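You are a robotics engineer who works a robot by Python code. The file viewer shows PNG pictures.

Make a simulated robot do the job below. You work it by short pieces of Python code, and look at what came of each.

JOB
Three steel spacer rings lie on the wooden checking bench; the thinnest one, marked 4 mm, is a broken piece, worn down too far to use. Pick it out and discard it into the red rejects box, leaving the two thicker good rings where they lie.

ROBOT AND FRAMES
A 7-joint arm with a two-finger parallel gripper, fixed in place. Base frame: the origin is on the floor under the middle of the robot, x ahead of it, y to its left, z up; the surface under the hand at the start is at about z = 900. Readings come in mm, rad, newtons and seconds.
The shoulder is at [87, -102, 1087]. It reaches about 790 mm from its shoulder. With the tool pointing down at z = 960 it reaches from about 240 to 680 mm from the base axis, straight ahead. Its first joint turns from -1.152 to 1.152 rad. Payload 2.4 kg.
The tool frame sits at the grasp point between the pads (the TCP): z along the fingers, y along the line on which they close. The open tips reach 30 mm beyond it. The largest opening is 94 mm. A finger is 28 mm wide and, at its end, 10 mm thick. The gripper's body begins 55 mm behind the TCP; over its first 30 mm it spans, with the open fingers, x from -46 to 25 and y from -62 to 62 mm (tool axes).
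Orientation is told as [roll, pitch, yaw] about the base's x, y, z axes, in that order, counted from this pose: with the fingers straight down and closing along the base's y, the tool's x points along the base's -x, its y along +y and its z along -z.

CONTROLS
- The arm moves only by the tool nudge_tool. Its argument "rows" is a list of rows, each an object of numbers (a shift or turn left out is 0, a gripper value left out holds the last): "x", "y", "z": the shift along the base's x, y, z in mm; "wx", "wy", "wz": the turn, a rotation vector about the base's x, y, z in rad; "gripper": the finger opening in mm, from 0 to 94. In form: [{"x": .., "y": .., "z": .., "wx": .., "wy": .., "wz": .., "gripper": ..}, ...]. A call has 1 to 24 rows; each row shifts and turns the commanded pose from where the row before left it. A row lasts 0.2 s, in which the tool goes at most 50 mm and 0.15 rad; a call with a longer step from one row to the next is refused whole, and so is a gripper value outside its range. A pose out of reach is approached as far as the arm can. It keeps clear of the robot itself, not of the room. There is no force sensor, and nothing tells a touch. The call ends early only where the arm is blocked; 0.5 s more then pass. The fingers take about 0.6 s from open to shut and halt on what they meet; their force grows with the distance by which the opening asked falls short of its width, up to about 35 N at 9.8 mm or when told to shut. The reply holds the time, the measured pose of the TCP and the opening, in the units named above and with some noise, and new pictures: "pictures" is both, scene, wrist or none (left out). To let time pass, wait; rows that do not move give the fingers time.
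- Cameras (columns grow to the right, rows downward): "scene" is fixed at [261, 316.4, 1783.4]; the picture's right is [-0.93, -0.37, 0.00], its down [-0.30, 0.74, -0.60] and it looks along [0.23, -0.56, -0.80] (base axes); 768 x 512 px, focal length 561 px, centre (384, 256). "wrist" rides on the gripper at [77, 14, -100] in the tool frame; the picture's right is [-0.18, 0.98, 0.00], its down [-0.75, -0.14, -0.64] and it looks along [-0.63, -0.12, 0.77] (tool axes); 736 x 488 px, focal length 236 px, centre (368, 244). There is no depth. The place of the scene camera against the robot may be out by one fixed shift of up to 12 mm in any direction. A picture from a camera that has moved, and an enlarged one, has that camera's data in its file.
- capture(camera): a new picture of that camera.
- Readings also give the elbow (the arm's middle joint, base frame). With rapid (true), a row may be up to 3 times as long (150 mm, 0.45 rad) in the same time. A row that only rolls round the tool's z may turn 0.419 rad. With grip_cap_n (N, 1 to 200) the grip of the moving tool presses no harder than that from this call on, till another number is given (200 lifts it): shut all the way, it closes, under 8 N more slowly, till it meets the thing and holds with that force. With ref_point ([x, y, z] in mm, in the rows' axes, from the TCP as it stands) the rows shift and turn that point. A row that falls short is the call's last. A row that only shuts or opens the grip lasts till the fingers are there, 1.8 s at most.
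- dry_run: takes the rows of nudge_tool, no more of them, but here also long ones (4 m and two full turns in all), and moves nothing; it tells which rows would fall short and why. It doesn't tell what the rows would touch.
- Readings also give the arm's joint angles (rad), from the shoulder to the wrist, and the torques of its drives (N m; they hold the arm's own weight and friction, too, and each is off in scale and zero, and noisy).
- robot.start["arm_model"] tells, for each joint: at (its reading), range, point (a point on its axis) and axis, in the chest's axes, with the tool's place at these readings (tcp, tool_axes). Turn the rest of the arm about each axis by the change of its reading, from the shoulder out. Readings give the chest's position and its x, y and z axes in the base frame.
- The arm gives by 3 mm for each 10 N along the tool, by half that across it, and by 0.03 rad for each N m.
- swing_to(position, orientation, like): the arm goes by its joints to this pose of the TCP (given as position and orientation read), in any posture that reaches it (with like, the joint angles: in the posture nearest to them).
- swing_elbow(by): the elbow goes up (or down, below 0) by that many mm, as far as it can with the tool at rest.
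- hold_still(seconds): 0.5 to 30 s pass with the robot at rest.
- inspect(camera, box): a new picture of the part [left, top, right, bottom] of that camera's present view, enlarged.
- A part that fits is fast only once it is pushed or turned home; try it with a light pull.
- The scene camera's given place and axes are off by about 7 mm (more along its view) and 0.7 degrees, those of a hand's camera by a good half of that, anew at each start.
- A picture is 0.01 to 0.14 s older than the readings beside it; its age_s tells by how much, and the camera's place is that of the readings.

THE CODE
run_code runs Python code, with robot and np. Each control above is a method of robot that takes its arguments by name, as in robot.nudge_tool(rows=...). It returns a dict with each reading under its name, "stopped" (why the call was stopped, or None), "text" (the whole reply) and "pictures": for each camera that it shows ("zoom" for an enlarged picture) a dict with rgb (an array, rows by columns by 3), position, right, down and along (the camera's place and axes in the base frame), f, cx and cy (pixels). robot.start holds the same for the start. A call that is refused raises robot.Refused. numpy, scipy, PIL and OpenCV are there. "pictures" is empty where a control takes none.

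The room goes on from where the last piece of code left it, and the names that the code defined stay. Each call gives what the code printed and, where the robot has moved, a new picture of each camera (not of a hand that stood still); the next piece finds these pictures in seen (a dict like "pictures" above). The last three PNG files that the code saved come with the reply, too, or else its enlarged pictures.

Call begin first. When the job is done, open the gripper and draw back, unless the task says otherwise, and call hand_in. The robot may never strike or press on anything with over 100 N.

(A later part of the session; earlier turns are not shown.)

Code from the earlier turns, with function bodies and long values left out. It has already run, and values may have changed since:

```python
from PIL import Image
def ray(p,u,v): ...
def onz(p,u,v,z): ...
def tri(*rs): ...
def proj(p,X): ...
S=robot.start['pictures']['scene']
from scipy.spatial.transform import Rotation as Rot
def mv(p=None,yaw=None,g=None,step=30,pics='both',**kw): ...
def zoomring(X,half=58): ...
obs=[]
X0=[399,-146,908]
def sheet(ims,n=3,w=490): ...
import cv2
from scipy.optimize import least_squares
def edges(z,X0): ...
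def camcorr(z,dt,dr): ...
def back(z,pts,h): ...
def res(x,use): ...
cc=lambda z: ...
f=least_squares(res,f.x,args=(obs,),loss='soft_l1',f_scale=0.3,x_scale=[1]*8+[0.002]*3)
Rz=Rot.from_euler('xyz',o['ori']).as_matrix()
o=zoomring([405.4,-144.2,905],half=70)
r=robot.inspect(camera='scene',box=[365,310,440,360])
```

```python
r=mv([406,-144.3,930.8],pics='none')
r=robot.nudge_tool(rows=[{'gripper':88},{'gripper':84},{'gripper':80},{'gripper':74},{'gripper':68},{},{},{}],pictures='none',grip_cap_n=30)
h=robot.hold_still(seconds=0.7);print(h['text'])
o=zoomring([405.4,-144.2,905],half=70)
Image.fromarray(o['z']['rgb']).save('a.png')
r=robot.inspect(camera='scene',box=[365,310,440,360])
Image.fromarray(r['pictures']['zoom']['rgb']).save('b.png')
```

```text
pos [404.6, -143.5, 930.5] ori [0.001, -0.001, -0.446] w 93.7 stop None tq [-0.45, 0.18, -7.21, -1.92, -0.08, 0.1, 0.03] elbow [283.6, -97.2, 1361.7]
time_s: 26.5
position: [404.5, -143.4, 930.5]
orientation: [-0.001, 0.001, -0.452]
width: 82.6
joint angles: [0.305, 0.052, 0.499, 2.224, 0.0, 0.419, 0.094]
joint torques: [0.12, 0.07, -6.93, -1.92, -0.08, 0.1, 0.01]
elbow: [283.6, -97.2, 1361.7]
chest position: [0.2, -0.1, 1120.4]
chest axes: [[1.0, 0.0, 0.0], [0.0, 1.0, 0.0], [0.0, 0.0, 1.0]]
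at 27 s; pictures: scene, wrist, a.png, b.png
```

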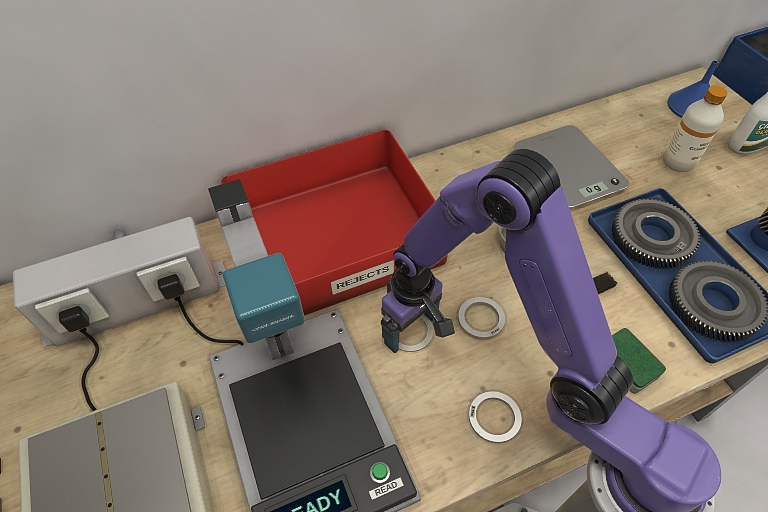

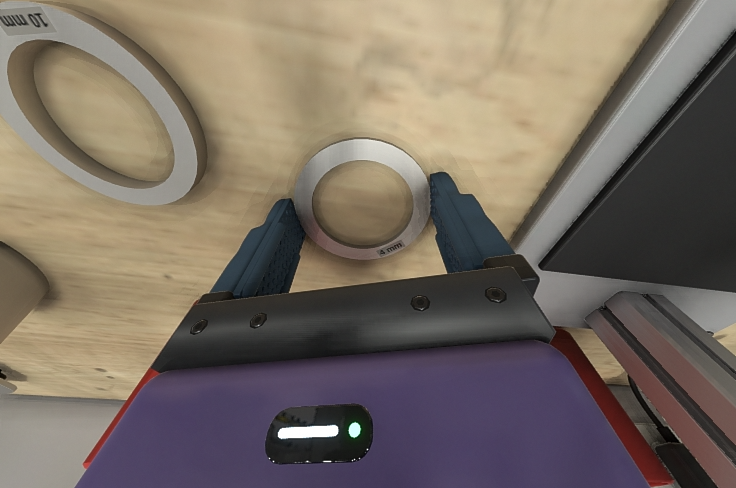

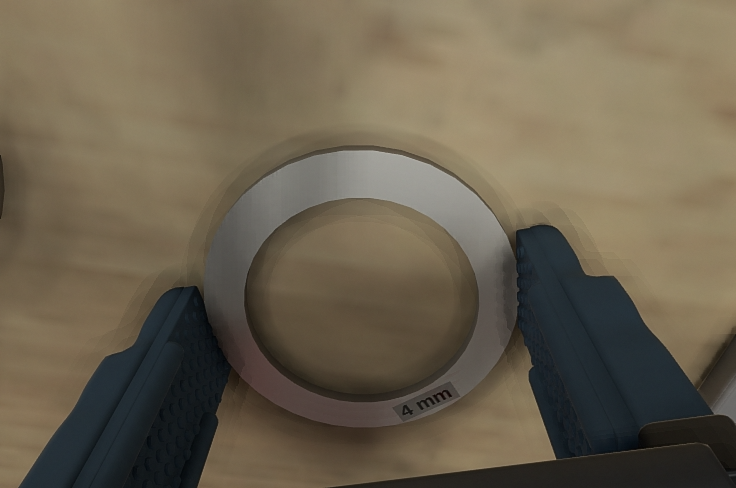

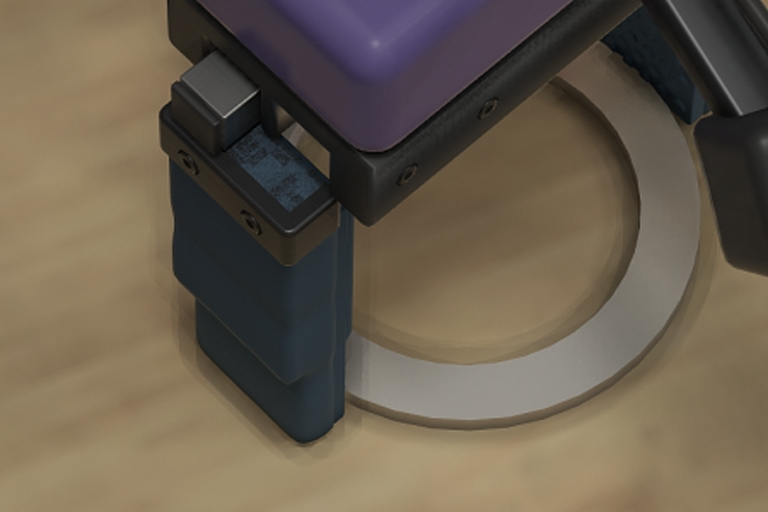

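```python
r=mv([406,-144.3,943],step=3,pics='none')
h=robot.hold_still(seconds=1);print(h['width'])
o=zoomring([405.4,-144.2,917],half=70)
Image.fromarray(o['z']['rgb']).save('a.png')
r=robot.inspect(camera='scene',box=[365,305,440,355])
Image.fromarray(r['pictures']['zoom']['rgb']).save('b.png')
# box geometry
A=np.array([393.7,-318.3]);B=np.array([593.4,-512.3])
w5=cc(obs[5]['w']);w4=cc(obs[4]['w'])
print('rim corner right',tri(ray(w5,673,326),ray(w4,1343-736,264)),onz(w4,1343-736,264,1011))
u=(B-A)/np.linalg.norm(B-A);v=np.array([-u[1],u[0]]);print(u,v,np.linalg.norm(B-A))
for a,b in [(140,130),(140,160),(130,120)]:
    print(A+a*u+b*v)
d=robot.dry_run(rows=[{'z':130},{'x':178,'y':-178,'wz':-0.32},{'z':-135}]);print(d['text'])
```

```text
pos [405.6, -145.4, 941.9] ori [-0.001, 0.001, -0.452] w 82.6 stop None tq [0.49, 0.15, -6.83, -2.5, 0.02, 0.08, -0.05] elbow [272.1, -94.7, 1367.6]
82.6
rim corner right (array([ 641.4,  -62.9, 1007.1]), [0.5, 0.5]) [ 634.7  -63.  1011. ]
[ 0.7 -0.7] [0.7 0.7] 278.41711513482784
[ 584.7 -322.6]
[ 605.6 -301.1]
[ 570.6 -322.8]
every row is in reach
at 30 s; pictures: scene, wrist, a.png, b.png
```

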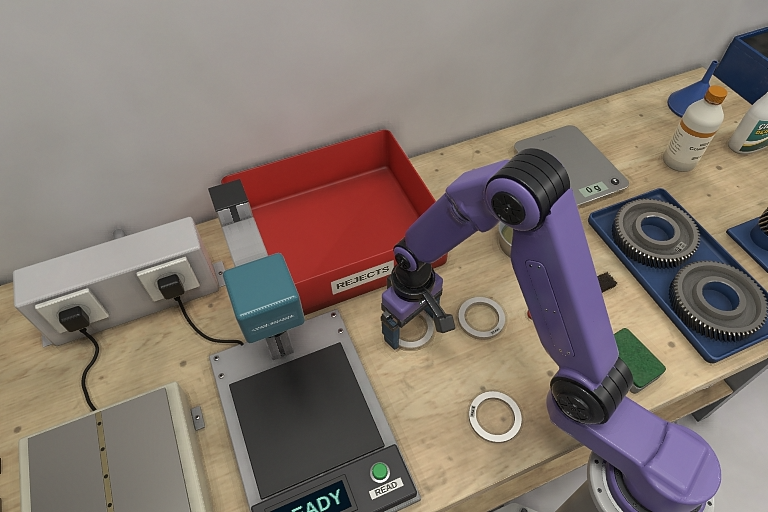

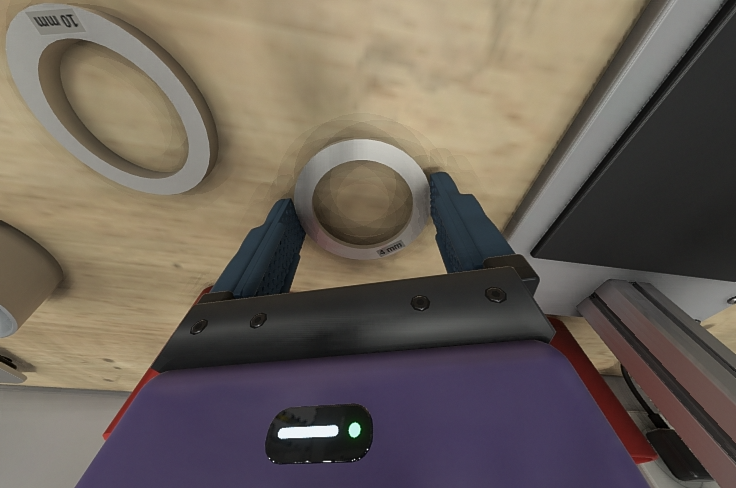

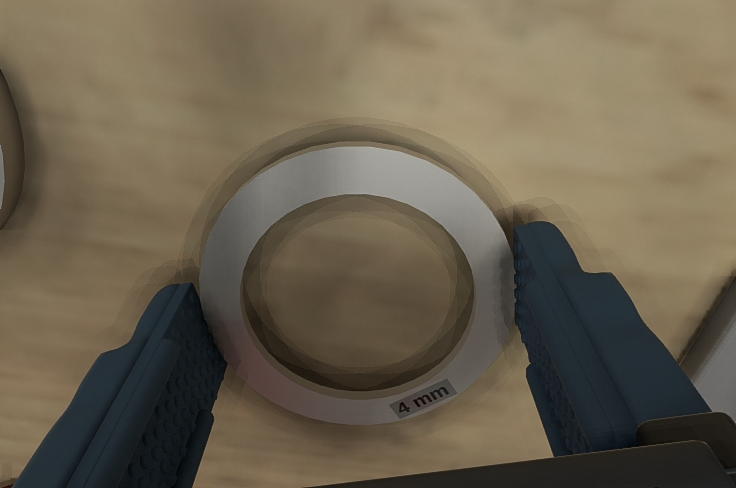

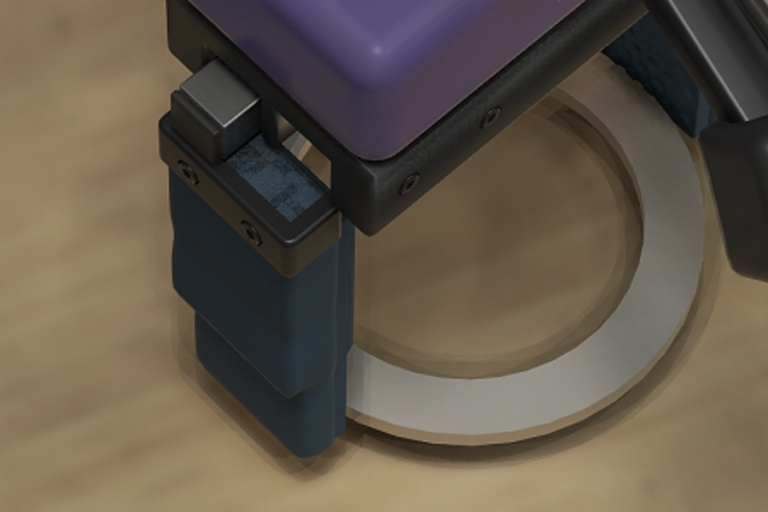

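```python
r=mv([406,-144.3,1095],step=12,pics='none')
assert r['width']>80
r=mv([585,-320,1095],-0.77,step=14,pics='both')
```

```text
pos [405.6, -143.7, 1095.5] ori [-0.001, -0.001, -0.452] w 67.6 stop None tq [-0.26, 0.04, -5.82, -3.74, 0.0, 0.09, 0.01] elbow [174.7, -56.1, 1409.6]
Traceback (most recent call last):
  File "code14", line 2, in <module>
    assert r['width']>80
           ^^^^^^^^^^^^^
AssertionError
at 33 s; pictures: scene, wrist
```

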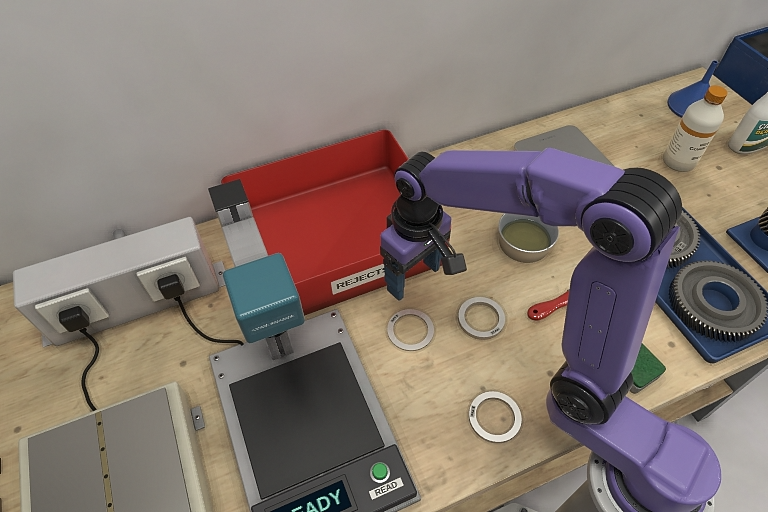

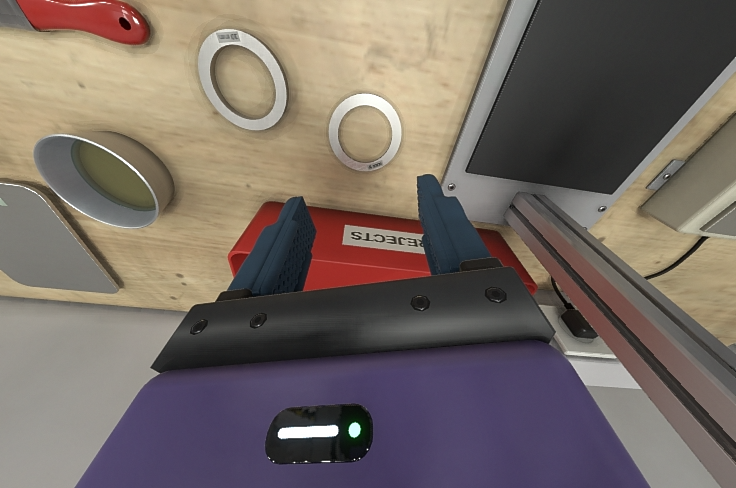

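```python
import os
print(sorted(os.listdir('.')))
held=o
# pose of the ring in the tool frame while it was held
pts=edges(held['z'],X0);zz=cc(held['z'])
def rh(x):
    n=Rot.from_rotvec([x[3],x[4],0]).apply([0,0,1])
    d=zz['along'][None]+np.outer((pts[:,0]-zz['cx'])/zz['f'],zz['right'])+np.outer((pts[:,1]-zz['cy'])/zz['f'],zz['down'])
    P=zz['position']+d*(((x[:3]-zz['position'])@n)/(d@n))[:,None]
    r=np.linalg.norm(P-x[:3],axis=1);return np.where(r>36.6,r-f.x[3],r-f.x[4])
g=least_squares(rh,[405,-144,915,0,0],loss='soft_l1',f_scale=0.2);np.set_printoptions(precision=3)
print(g.x,held['pos'],(g.x[:3]-held['pos'])@Rot.from_euler('xyz',held['ori']).as_matrix())
r=robot.inspect(camera='wrist',box=[260,180,350,260]);Image.fromarray(r['pictures']['zoom']['rgb']).save('a.png')
r=robot.inspect(camera='scene',box=[370,240,460,310]);Image.fromarray(r['pictures']['zoom']['rgb']).save('b.png')
r=robot.inspect(camera='scene',box=[370,285,520,385]);Image.fromarray(r['pictures']['zoom']['rgb']).save('c.png')
```

```text
['.link', '.mark', '.new', '.shown', 'a.png', 'b.png', 'now.json', 'pics', 'printed.txt', 'z0.png', 'z1.png']
[ 404.875 -144.978  914.651   -0.03    -0.002] [ 405.7 -145.5  941.8] [ -0.943   0.137 -27.149]
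at 33 s; pictures: a.png, b.png, c.png
```

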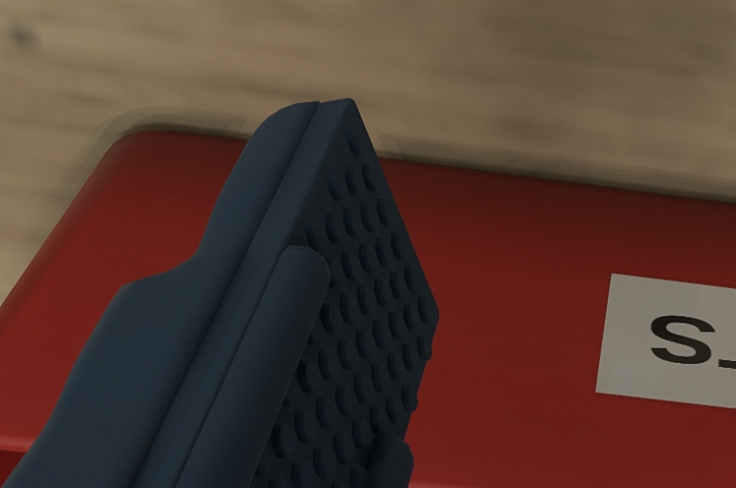

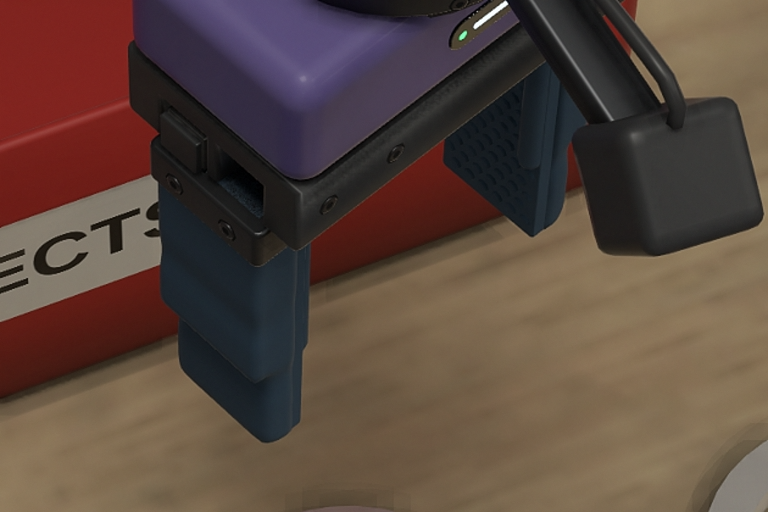

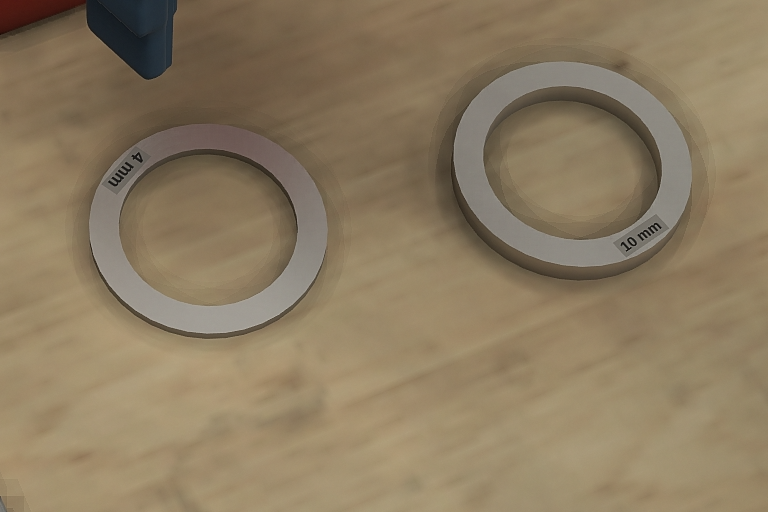

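```python
def fitflat(o,h):
    pts=edges(o['z'],X0);P=back(cc(o['z']),pts,h)
    def rr(y):
        r=np.hypot(P[:,0]-y[0],P[:,1]-y[1]);return np.where(r>(y[2]+y[3])/2,r-y[2],r-y[3])
    return least_squares(rr,[405,-145,41.7,31.6],loss='soft_l1',f_scale=0.3).x
def fitpose(o):
    pts=edges(o['z'],X0);zz=cc(o['z'])
    d=zz['along'][None]+np.outer((pts[:,0]-zz['cx'])/zz['f'],zz['right'])+np.outer((pts[:,1]-zz['cy'])/zz['f'],zz['down'])
    R=Rot.from_euler('xyz',o['ori']).as_matrix()
    def rh(x):
        n=R@Rot.from_rotvec([x[3],x[4],0]).apply([0,0,1]);c=o['pos']+R@x[:3]
        P=zz['position']+d*(((c-zz['position'])@n)/(d@n))[:,None]
        r=np.linalg.norm(P-c,axis=1);return np.where(r>36.6,r-f.x[3],r-f.x[4])
    return least_squares(rh,[0,0,max(903-o['pos'][2],-60) if o.get('free') else -27,0,0],loss='soft_l1',f_scale=0.2).x
print('held',fitpose(held))
r=mv([406,-145,952],g=94,step=20,pics='none')
o=zoomring([405.4,-146,905],half=70);o['free']=True
print(fitflat(o,f.x[2]),fitpose(o),o['pos'])
Image.fromarray(o['z']['rgb']).save('a.png')
print(os.listdir('pics')[:80])
```

```text
held [ -0.943   0.137 -27.149  -0.025  -0.016]
pos [405.5, -145.7, 950.9] ori [-0.001, 0.001, -0.452] w 93.5 stop None tq [0.06, 0.17, -6.96, -1.96, 0.01, 0.08, -0.05] elbow [263.4, -95.2, 1372.0]
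[ 405.475 -145.329   41.635   31.585] [  0.235   0.094 -49.162  -0.029  -0.012] [ 405.3 -145.3  952.4]
['024_wrist.json', '001_scene.png', '090_zoom.json', '021_zoom.png', '065_scene.json', '073_wrist.json', '083_wrist.png', '064_zoom.json', '016_wrist.json', '007_wrist.png', '032_wrist.json', '004_zoom.png', '083_scene.json', '013_zoom.json', '050_wrist.json', '033_zoom.png', '020_wrist.png', '000_scene.png', '089_wrist.json', '044_zoom.png', '003_zoom.json', '036_wrist.png', '017_zoom.json', '005_zoom.png', '081_wrist.json', '006_scene.png', '071_zoom.json', '042_wrist.png', '071_zoom.png', '090_zoom.png', '007_scene.png', '038_wrist.json', '073_wrist.png', '043_zoom.json', '009_wrist.png', '007_wrist.json', '002_zoom.json', '085_zoom.json', '077_wrist.png', '000_wrist.json', '048_wrist.json', '073_scene.json', '000_scene.json', '001_wrist.json', '065_wrist.png', '050_scene.json', '083_scene.png', '078_zoom.json', '032_wrist.png', '089_wrist.png', '010_zoom.json', '001_wrist.png', '029_zoom.png', '045_wrist.png', '008_wrist.png', '048_wrist.png', '063_zoom.json', '084_zoom.json', '037_zoom.png', '044_zoom.json', '077_wrist.json', '064_zoom.png', '025_zoom.json', '033_zoom.json', '000_wrist.png', '065_scene.png', '084_zoom.png', '036_wrist.json', '079_zoom.png', '006_wrist.png', '038_wrist.png', '009_wrist.json', '038_scene.png', '049_zoom.json', '037_zoom.json', '045_wrist.json', '081_wrist.png', '063_zoom.png', '006_scene.json', '043_zoom.png']
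at 35 s; pictures: scene, wrist, a.png
```

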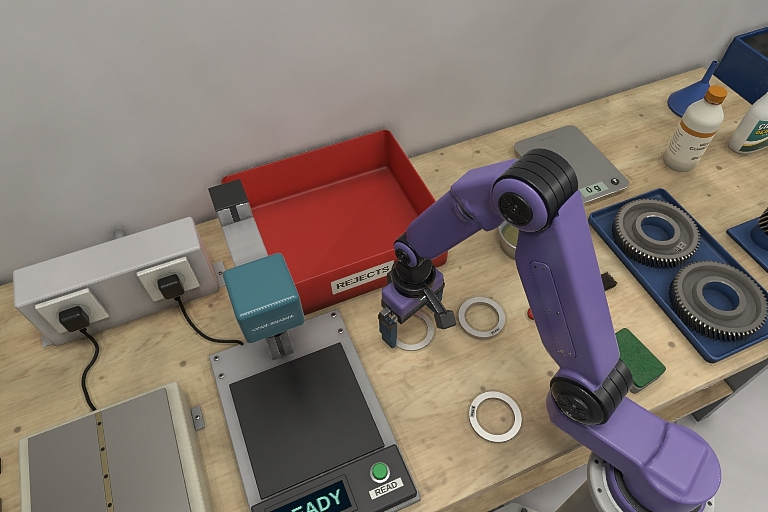

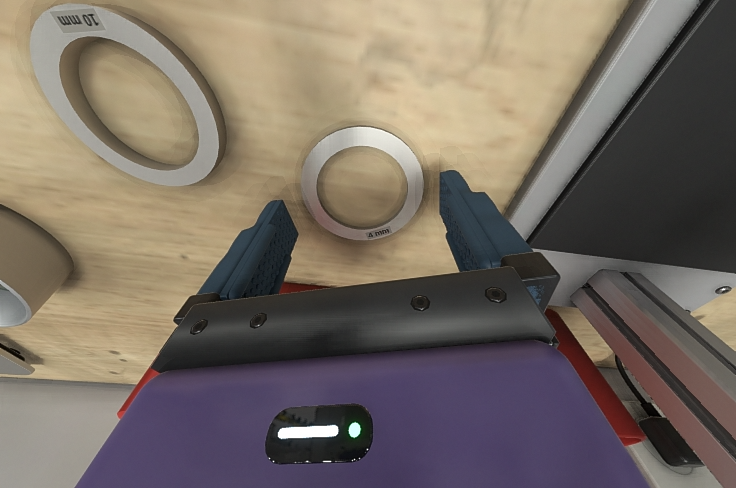

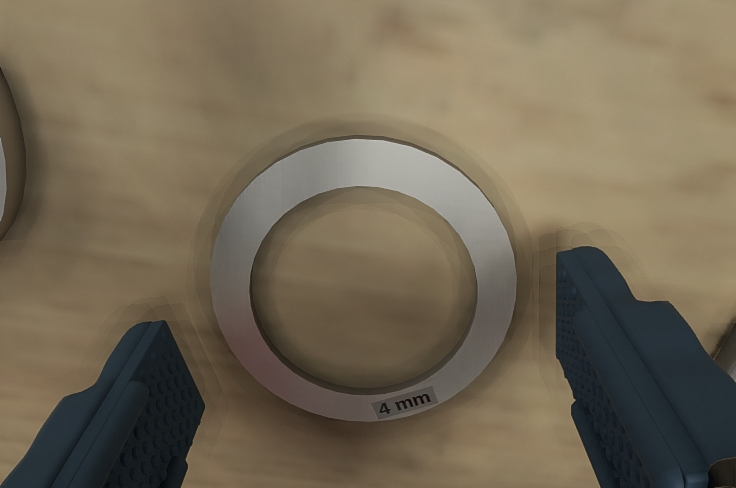

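```python
r=mv([406.2,-145.3,934],step=5,pics='none')
r=mv([406.2,-145.3,929.8],step=1.5,pics='none')
r=robot.nudge_tool(rows=[{'gripper':89},{'gripper':85},{'gripper':81},{'gripper':76},{'gripper':68},{'gripper':55},{},{}],pictures='none',grip_cap_n=200)
def chk(tag):
    h=robot.hold_still(seconds=0.5)
    z=robot.inspect(camera='wrist',box=[270,120,470,280])['pictures']['zoom']
    o=dict(z=z,pos=np.array(h['position']),ori=np.array(h['orientation']))
    print(tag,h['time_s'],h['position'],h['width'],fitpose(o));return o
log=[chk('grip')]
r=mv([406.2,-145.3,939],step=2,pics='none')
for i in range(4):
    log.append(chk('up'));robot.hold_still(seconds=1.5)
log.append(chk('up'))
sheet([l['z']['rgb'] for l in log]).save('a.png')
```

```text
pos [406.4, -144.0, 931.8] ori [-0.001, -0.001, -0.452] w 93.5 stop None tq [0.16, 0.12, -6.66, -1.51, 0.0, -0.06, -0.03] elbow [278.4, -96.8, 1365.2]
pos [405.8, -144.7, 930.0] ori [-0.001, -0.001, -0.452] w 93.5 stop None tq [0.09, 0.16, -4.76, -1.58, 0.09, -0.04, -0.06] elbow [281.8, -99.1, 1362.9]
grip 40.1 [405.8, -145.9, 930.3] 81.9 [ -0.342   0.969 -29.377  -0.029   0.041]
pos [404.8, -146.4, 938.1] ori [0.0, 0.002, -0.452] w 81.9 stop None tq [0.12, 0.12, -7.23, -1.97, 0.0, 0.07, -0.05] elbow [276.5, -98.8, 1368.2]
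up 42.1 [404.7, -146.4, 938.1] 81.9 [ -0.005   0.719 -27.159  -0.002   0.004]
up 44.1 [404.7, -146.4, 938.0] 81.9 [ -0.061   0.788 -26.867   0.004   0.007]
up 46.1 [404.7, -146.4, 938.0] 81.9 [  0.126   0.661 -27.127  -0.015  -0.004]
up 48.1 [404.7, -146.4, 938.0] 81.9 [ -0.007   0.728 -26.816  -0.007   0.001]
up 50.1 [404.7, -146.4, 938.0] 81.9 [  0.018   0.743 -26.897  -0.008   0.002]
at 50 s; pictures: scene, wrist, a.png
```

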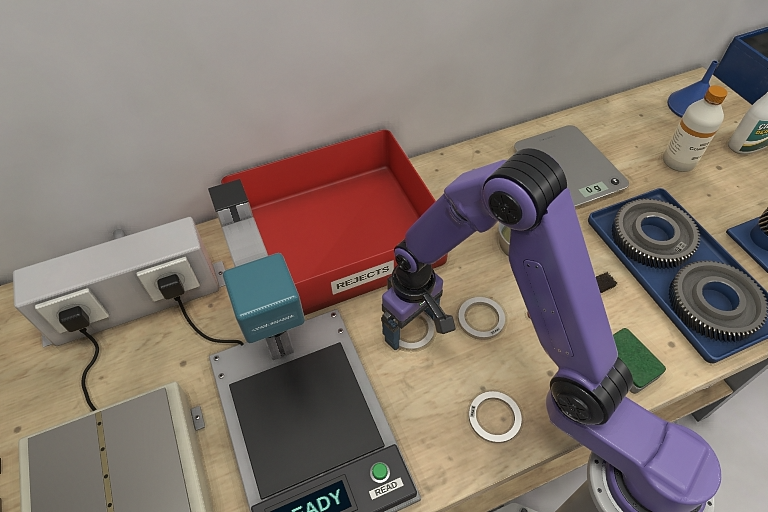

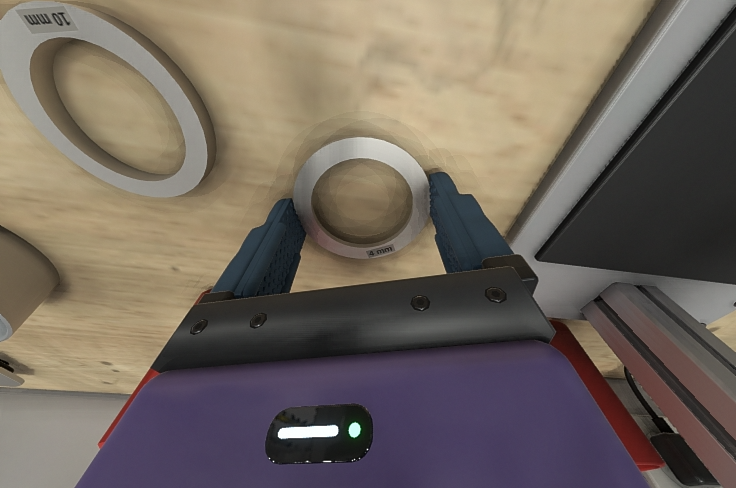

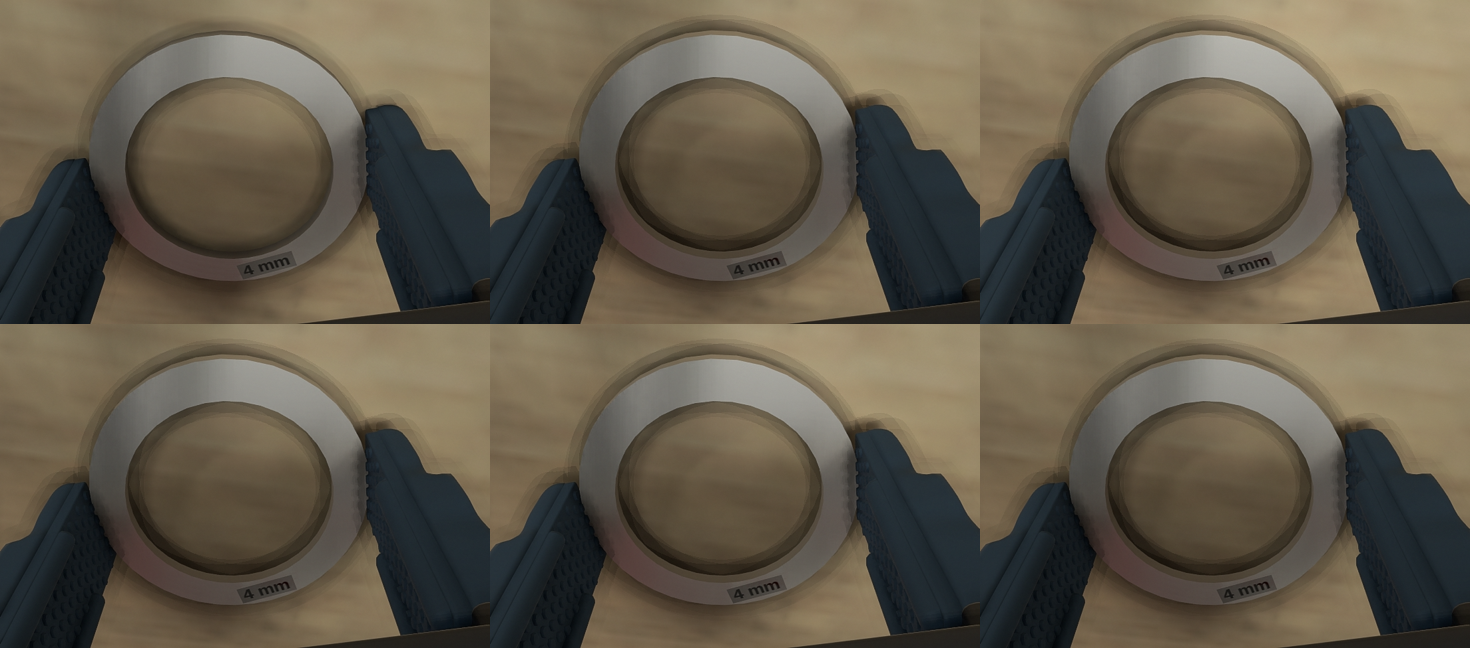

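```python
log=[]
for z,st in ((955,3),(985,4),(1030,5),(1075,5)):
    r=mv([406.2,-145.3,z],step=st,pics='none')
    if r['width']<78: print('lost');break
    log.append(chk(z))
if log: sheet([l['z']['rgb'] for l in log],2).save('a.png')
```

```text
pos [405.5, -144.9, 954.3] ori [0.0, 0.002, -0.452] w 81.9 stop None tq [0.18, 0.05, -6.59, -2.48, 0.01, 0.07, -0.05] elbow [262.6, -91.9, 1372.3]
955 52.1 [406.0, -145.5, 955.1] 81.9 [ -1.368   0.661 -27.479  -0.007   0.001]
pos [404.9, -144.8, 984.0] ori [0.0, 0.002, -0.452] w 81.9 stop None tq [0.16, 0.02, -6.26, -2.95, 0.0, 0.06, 0.01] elbow [240.4, -80.6, 1389.6]
985 54.5 [404.9, -144.8, 983.7] 81.9 [ -0.899  -0.941 -26.935   0.01   -0.004]
pos [405.9, -145.2, 1029.5] ori [0.0, 0.002, -0.452] w 81.9 stop None tq [0.03, 0.22, -5.88, -3.05, -0.03, -0.09, -0.01] elbow [210.9, -68.3, 1400.6]
1030 57.3 [405.4, -145.3, 1028.8] 81.9 [ -1.181   0.62  -26.513   0.004  -0.002]
pos [406.0, -145.5, 1075.1] ori [0.0, 0.002, -0.452] w 81.9 stop None tq [0.04, 0.16, -5.64, -3.55, 0.01, 0.07, -0.04] elbow [186.6, -61.0, 1407.4]
1075 59.9 [406.0, -145.5, 1074.9] 81.9 [ -2.433   0.341 -24.366   0.151  -0.063]
at 60 s; pictures: scene, wrist, a.png
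```

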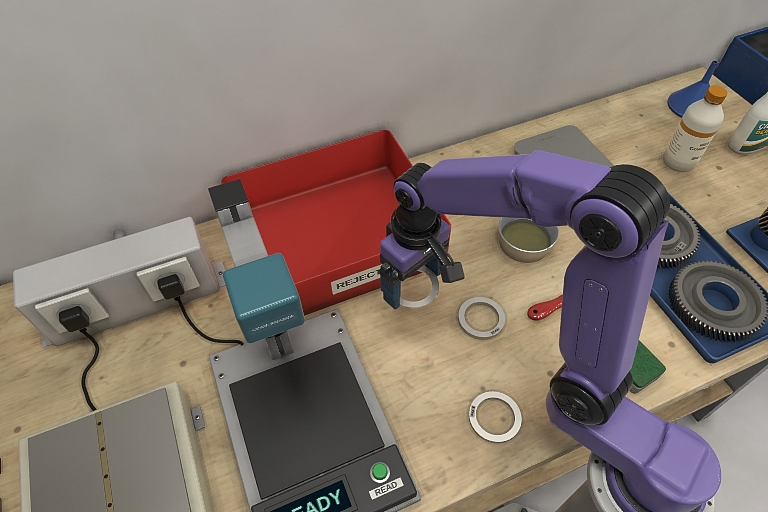

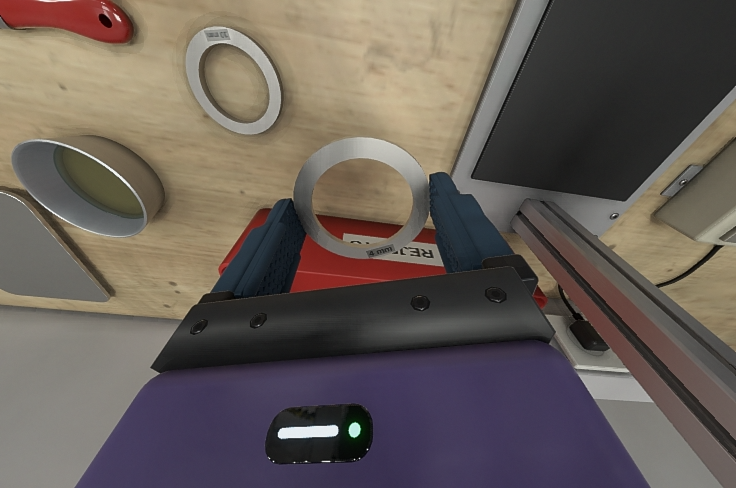

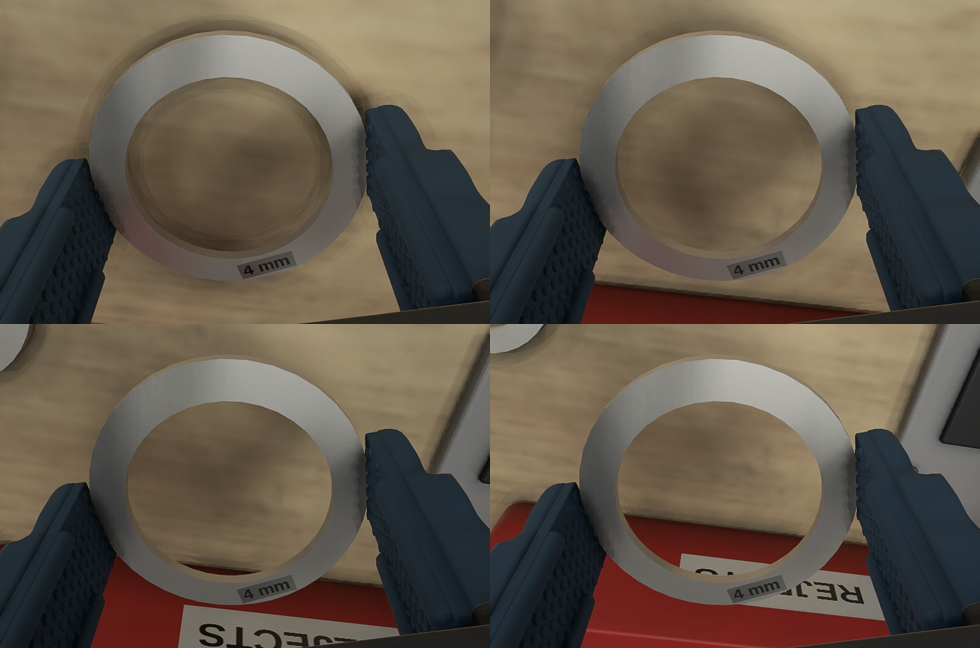

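```python
for p,yw in (([495,-233,1075],-0.61),([585,-320,1075],-0.77)):
    r=mv(p,yw,step=6,pics='none')
    if r['width']<78: print('lost');break
```

```text
pos [494.8, -232.1, 1075.3] ori [0.0, 0.005, -0.612] w 81.9 stop None tq [0.49, 0.26, -8.83, -4.0, 0.05, -0.01, 0.0] elbow [269.0, -115.9, 1365.4]
pos [584.0, -320.9, 1075.3] ori [-0.001, 0.005, -0.773] w 81.9 stop None tq [0.45, -0.38, -12.29, -4.22, -0.03, 0.12, -0.07] elbow [347.0, -188.5, 1246.1]
at 69 s; pictures: scene, wrist
```

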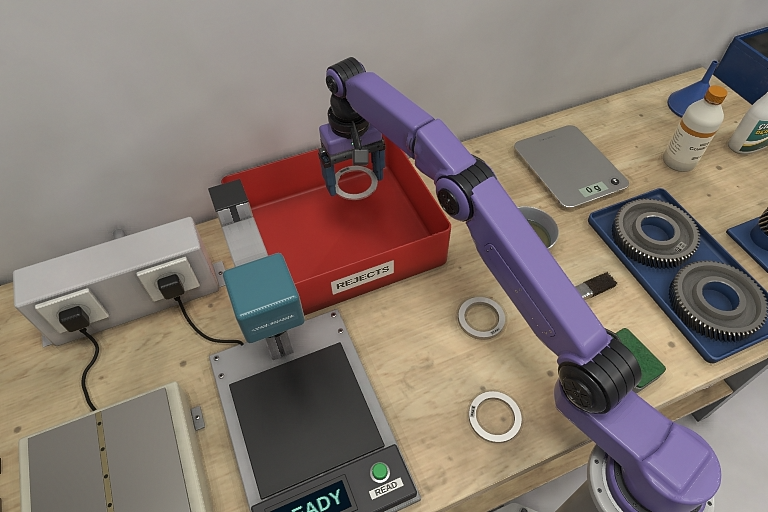

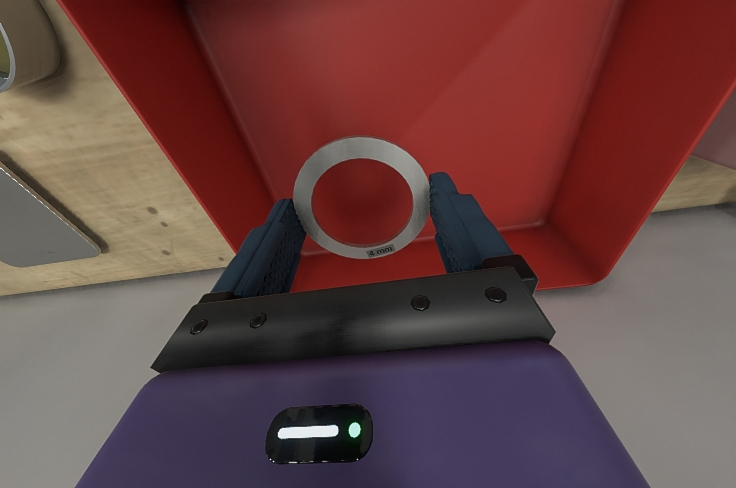

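```python
r=mv([585,-320,1000],step=6,pics='none')
r=mv([585,-320,950],step=5,pics='none')
r=robot.inspect(camera='scene',box=[290,130,470,290]);Image.fromarray(r['pictures']['zoom']['rgb']).save('b.png')
```

```text
pos [583.9, -320.1, 998.1] ori [-0.001, 0.005, -0.772] w 81.9 stop None tq [-0.18, 0.34, -12.63, -3.85, -0.02, -0.03, -0.03] elbow [354.4, -187.3, 1240.5]
pos [585.7, -319.3, 948.8] ori [-0.001, 0.004, -0.772] w 81.9 stop None tq [-0.33, 0.26, -12.5, -3.62, -0.01, -0.04, 0.01] elbow [359.1, -189.7, 1223.7]
at 74 s; pictures: scene, wrist, b.png
```

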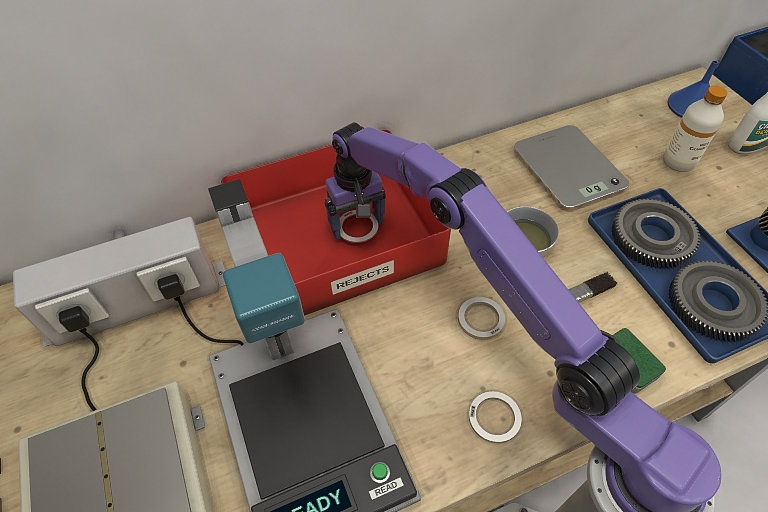

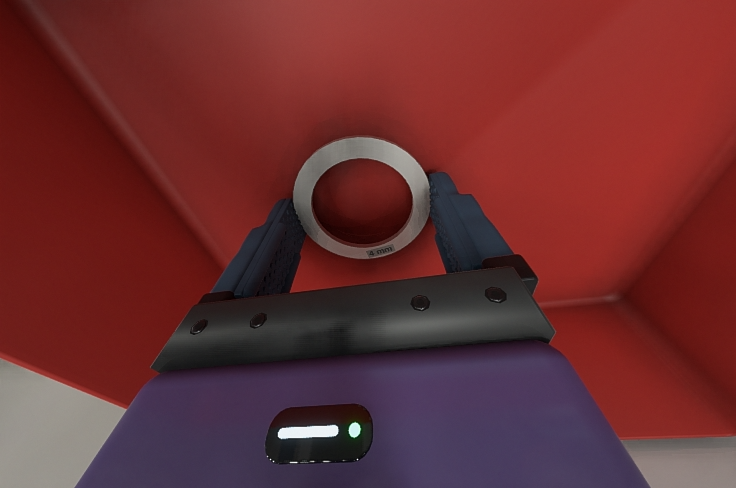

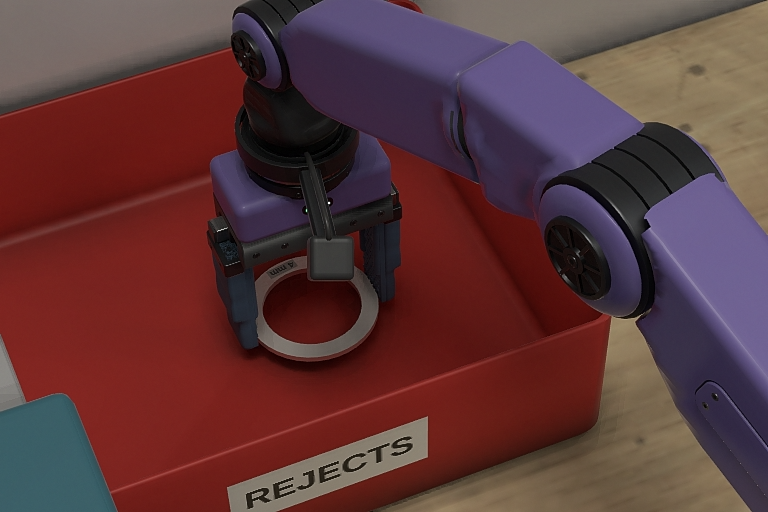

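```python
for z in (946,943,941,939,937.5,936,934.5,933,931.5):
    r=mv([585,-320,z],step=2,pics='none')
    h=robot.hold_still(seconds=0.5);print('   cmd',z,h['position'],h['joint torques'])
    if h['joint torques'][2]>-11.4 or h['position'][2]-z>1.3: break
r=robot.inspect(camera='scene',box=[315,195,405,255]);Image.fromarray(r['pictures']['zoom']['rgb']).save('b.png')
```

```text
pos [584.0, -320.1, 944.2] ori [-0.001, 0.005, -0.772] w 81.9 stop None tq [0.11, 0.11, -12.42, -3.76, 0.01, -0.02, 0.0] elbow [358.2, -192.6, 1221.8]
   cmd 946 [584.1, -320.2, 944.4] [0.03, 0.07, -12.32, -3.99, 0.0, 0.0, -0.04]
pos [583.4, -320.2, 941.0] ori [-0.001, 0.005, -0.772] w 81.9 stop None tq [0.12, 0.13, -12.12, -3.92, 0.0, -0.06, -0.03] elbow [361.9, -193.1, 1219.8]
   cmd 943 [583.4, -320.2, 941.0] [0.16, 0.32, -12.44, -3.97, 0.0, 0.0, -0.04]
pos [583.8, -320.3, 941.1] ori [-0.001, 0.004, -0.772] w 81.9 stop None tq [0.17, 0.14, -12.33, -3.59, 0.01, -0.07, -0.05] elbow [361.9, -193.1, 1219.8]
   cmd 941 [583.8, -320.3, 941.1] [0.07, 0.06, -12.46, -4.07, 0.04, 0.01, -0.07]
pos [583.5, -320.0, 937.8] ori [-0.001, 0.004, -0.772] w 81.9 stop None tq [0.26, 0.25, -12.44, -3.62, -0.01, -0.06, -0.03] elbow [364.6, -191.5, 1215.9]
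   cmd 939 [583.5, -319.9, 937.8] [0.11, 0.19, -12.45, -3.87, -0.01, 0.03, -0.03]
pos [584.8, -319.8, 936.9] ori [-0.001, 0.004, -0.772] w 81.9 stop None tq [0.03, 0.32, -12.2, -3.67, 0.0, -0.07, -0.01] elbow [359.6, -190.0, 1217.8]
   cmd 937.5 [584.8, -319.8, 936.6] [0.3, 0.1, -12.35, -3.85, 0.0, 0.04, -0.04]
pos [584.5, -319.6, 934.2] ori [-0.001, 0.004, -0.772] w 81.9 stop None tq [0.05, 0.13, -12.11, -3.6, 0.02, -0.06, -0.04] elbow [364.2, -192.2, 1212.3]
   cmd 936 [584.5, -319.6, 934.0] [0.24, 0.29, -12.39, -3.82, 0.0, 0.04, -0.04]
pos [584.2, -320.0, 933.3] ori [-0.001, 0.004, -0.772] w 81.9 stop None tq [0.16, 0.11, -12.19, -3.37, 0.11, -0.13, -0.09] elbow [364.2, -192.2, 1212.3]
   cmd 934.5 [584.1, -320.0, 933.3] [0.02, 0.14, -11.86, -3.55, 0.0, -0.01, 0.02]
pos [584.0, -319.9, 933.2] ori [0.0, -0.003, -0.772] w 81.9 stop None tq [-0.69, -0.05, -10.0, -2.38, 0.17, 0.11, -0.02] elbow [359.3, -190.8, 1215.4]
   cmd 933 [584.0, -319.9, 933.2] [-0.48, -0.28, -9.81, -2.55, 0.2, 0.17, -0.06]
at 83 s; pictures: scene, wrist, b.png
```

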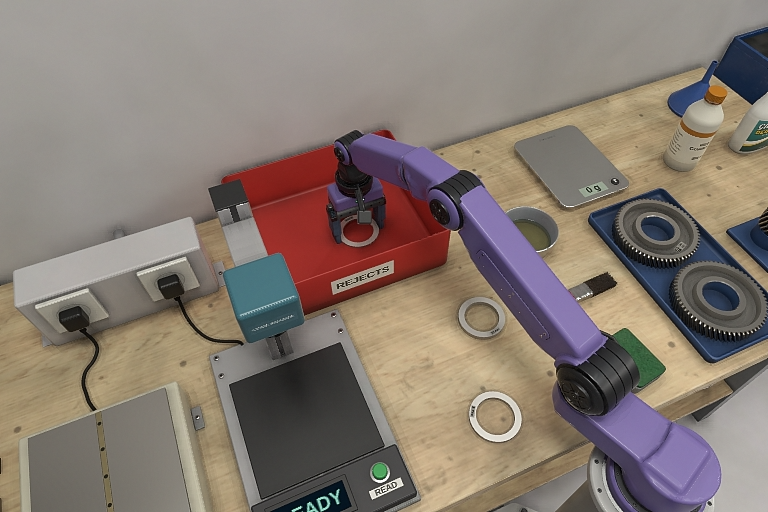

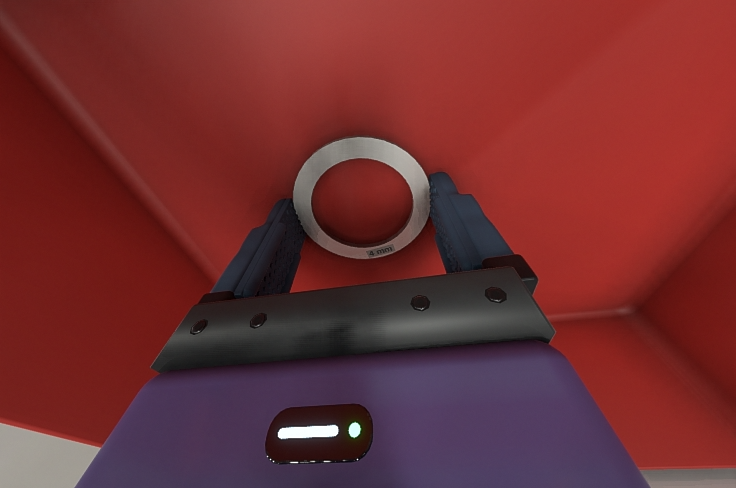

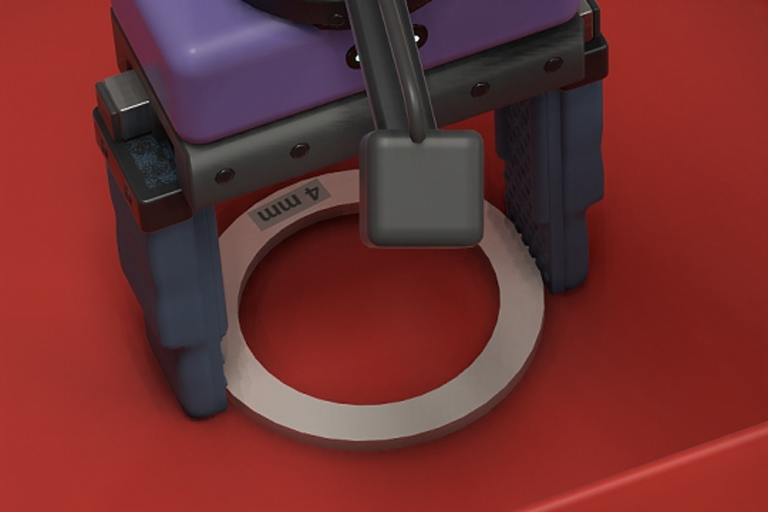

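```python
r=mv([585,-320,935],pics='none')
r=robot.nudge_tool(rows=[{'gripper':94},{},{},{}],pictures='none');print(r['width'])
assert r['width']>91
r=mv([585,-320,965],step=6,pics='none')
r=mv([585,-320,1110],step=20,pics='wrist');Image.fromarray(r['pictures']['wrist']['rgb']).save('a.png')
r=mv([256.5,-322.9,1302.1],0.0,step=30,pics='none')
robot.hold_still(seconds=1)
r=robot.inspect(camera='scene',box=[200,110,650,460]);Image.fromarray(r['pictures']['zoom']['rgb']).save('b.png')
s=robot.capture(camera='scene')['pictures']['scene']['rgb']
d=cv2.GaussianBlur(np.abs(s.astype(np.float32)-S['rgb'].astype(np.float32)).mean(2),(0,0),1)
Image.fromarray(np.clip(d*5,0,255).astype(np.uint8)).save('c.png')
```

```text
pos [583.6, -318.9, 934.3] ori [0.0, -0.001, -0.771] w 81.9 stop None tq [-0.56, 0.08, -12.29, -3.2, 0.03, 0.08, -0.02] elbow [362.7, -189.2, 1217.1]
94.0
pos [583.2, -319.6, 963.6] ori [0.0, -0.001, -0.771] w 94.0 stop None tq [0.16, 0.32, -11.66, -3.47, 0.04, 0.1, -0.05] elbow [355.2, -189.0, 1229.1]
pos [582.8, -318.7, 1109.9] ori [0.0, -0.001, -0.771] w 94.0 stop None tq [0.07, -0.25, -12.07, -3.51, 0.04, 0.11, 0.03] elbow [358.1, -197.3, 1220.5]
pos [255.7, -321.7, 1302.8] ori [0.002, 0.0, -0.004] w 94.0 stop None tq [0.53, -0.24, -4.62, -3.52, -0.09, 0.06, -0.03] elbow [93.8, -125.7, 1414.1]
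at 92 s; pictures: scene, wrist, a.png, b.png, c.png
```

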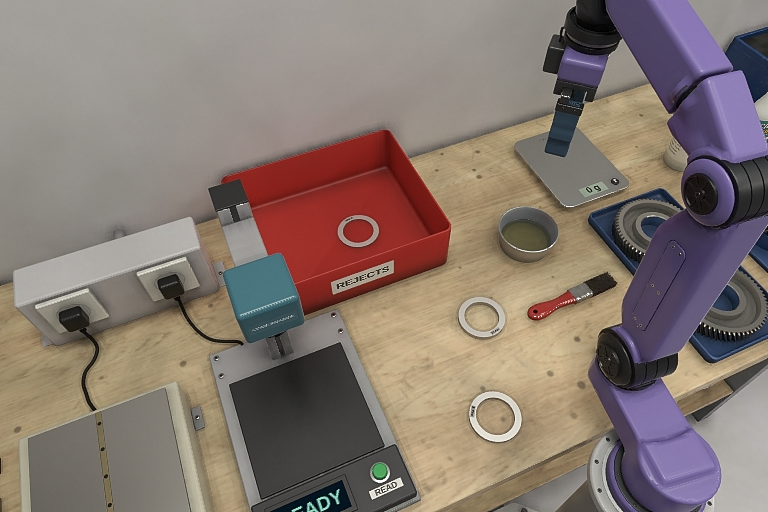

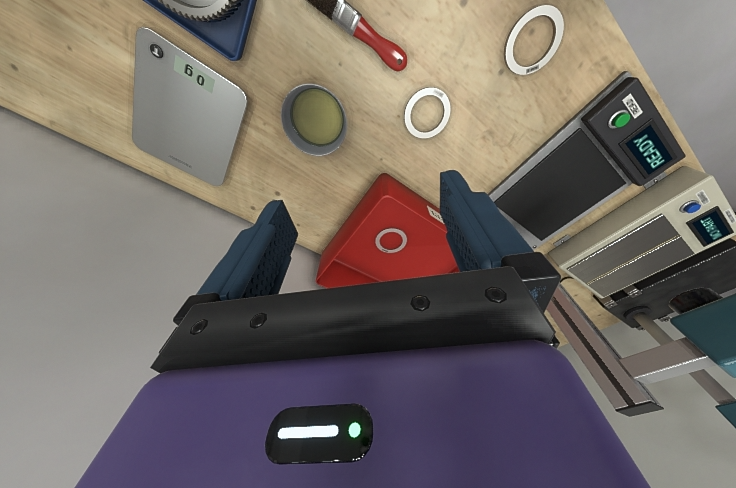

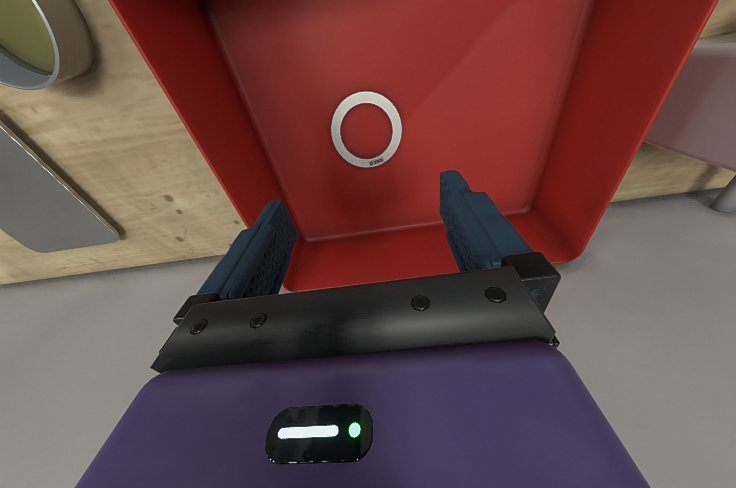

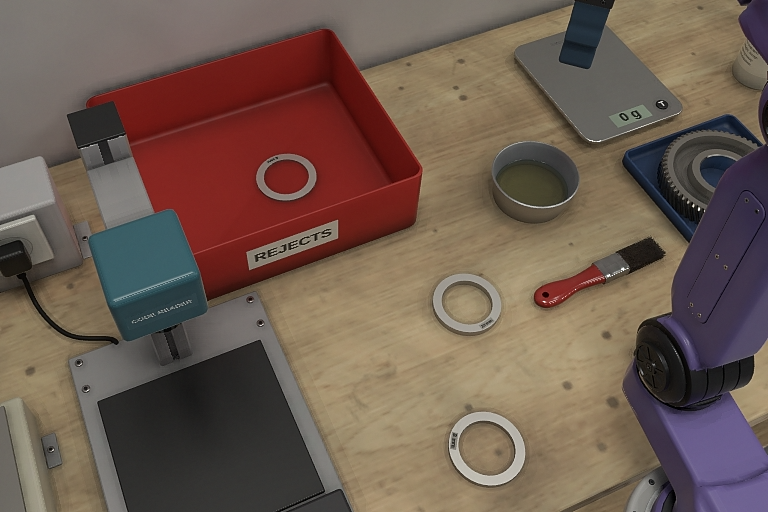

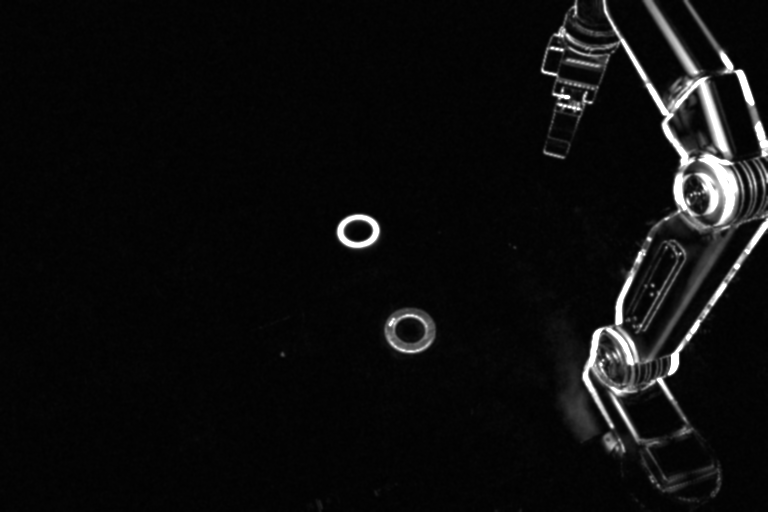

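Request:
hand_in()

```text
Handed in.
```

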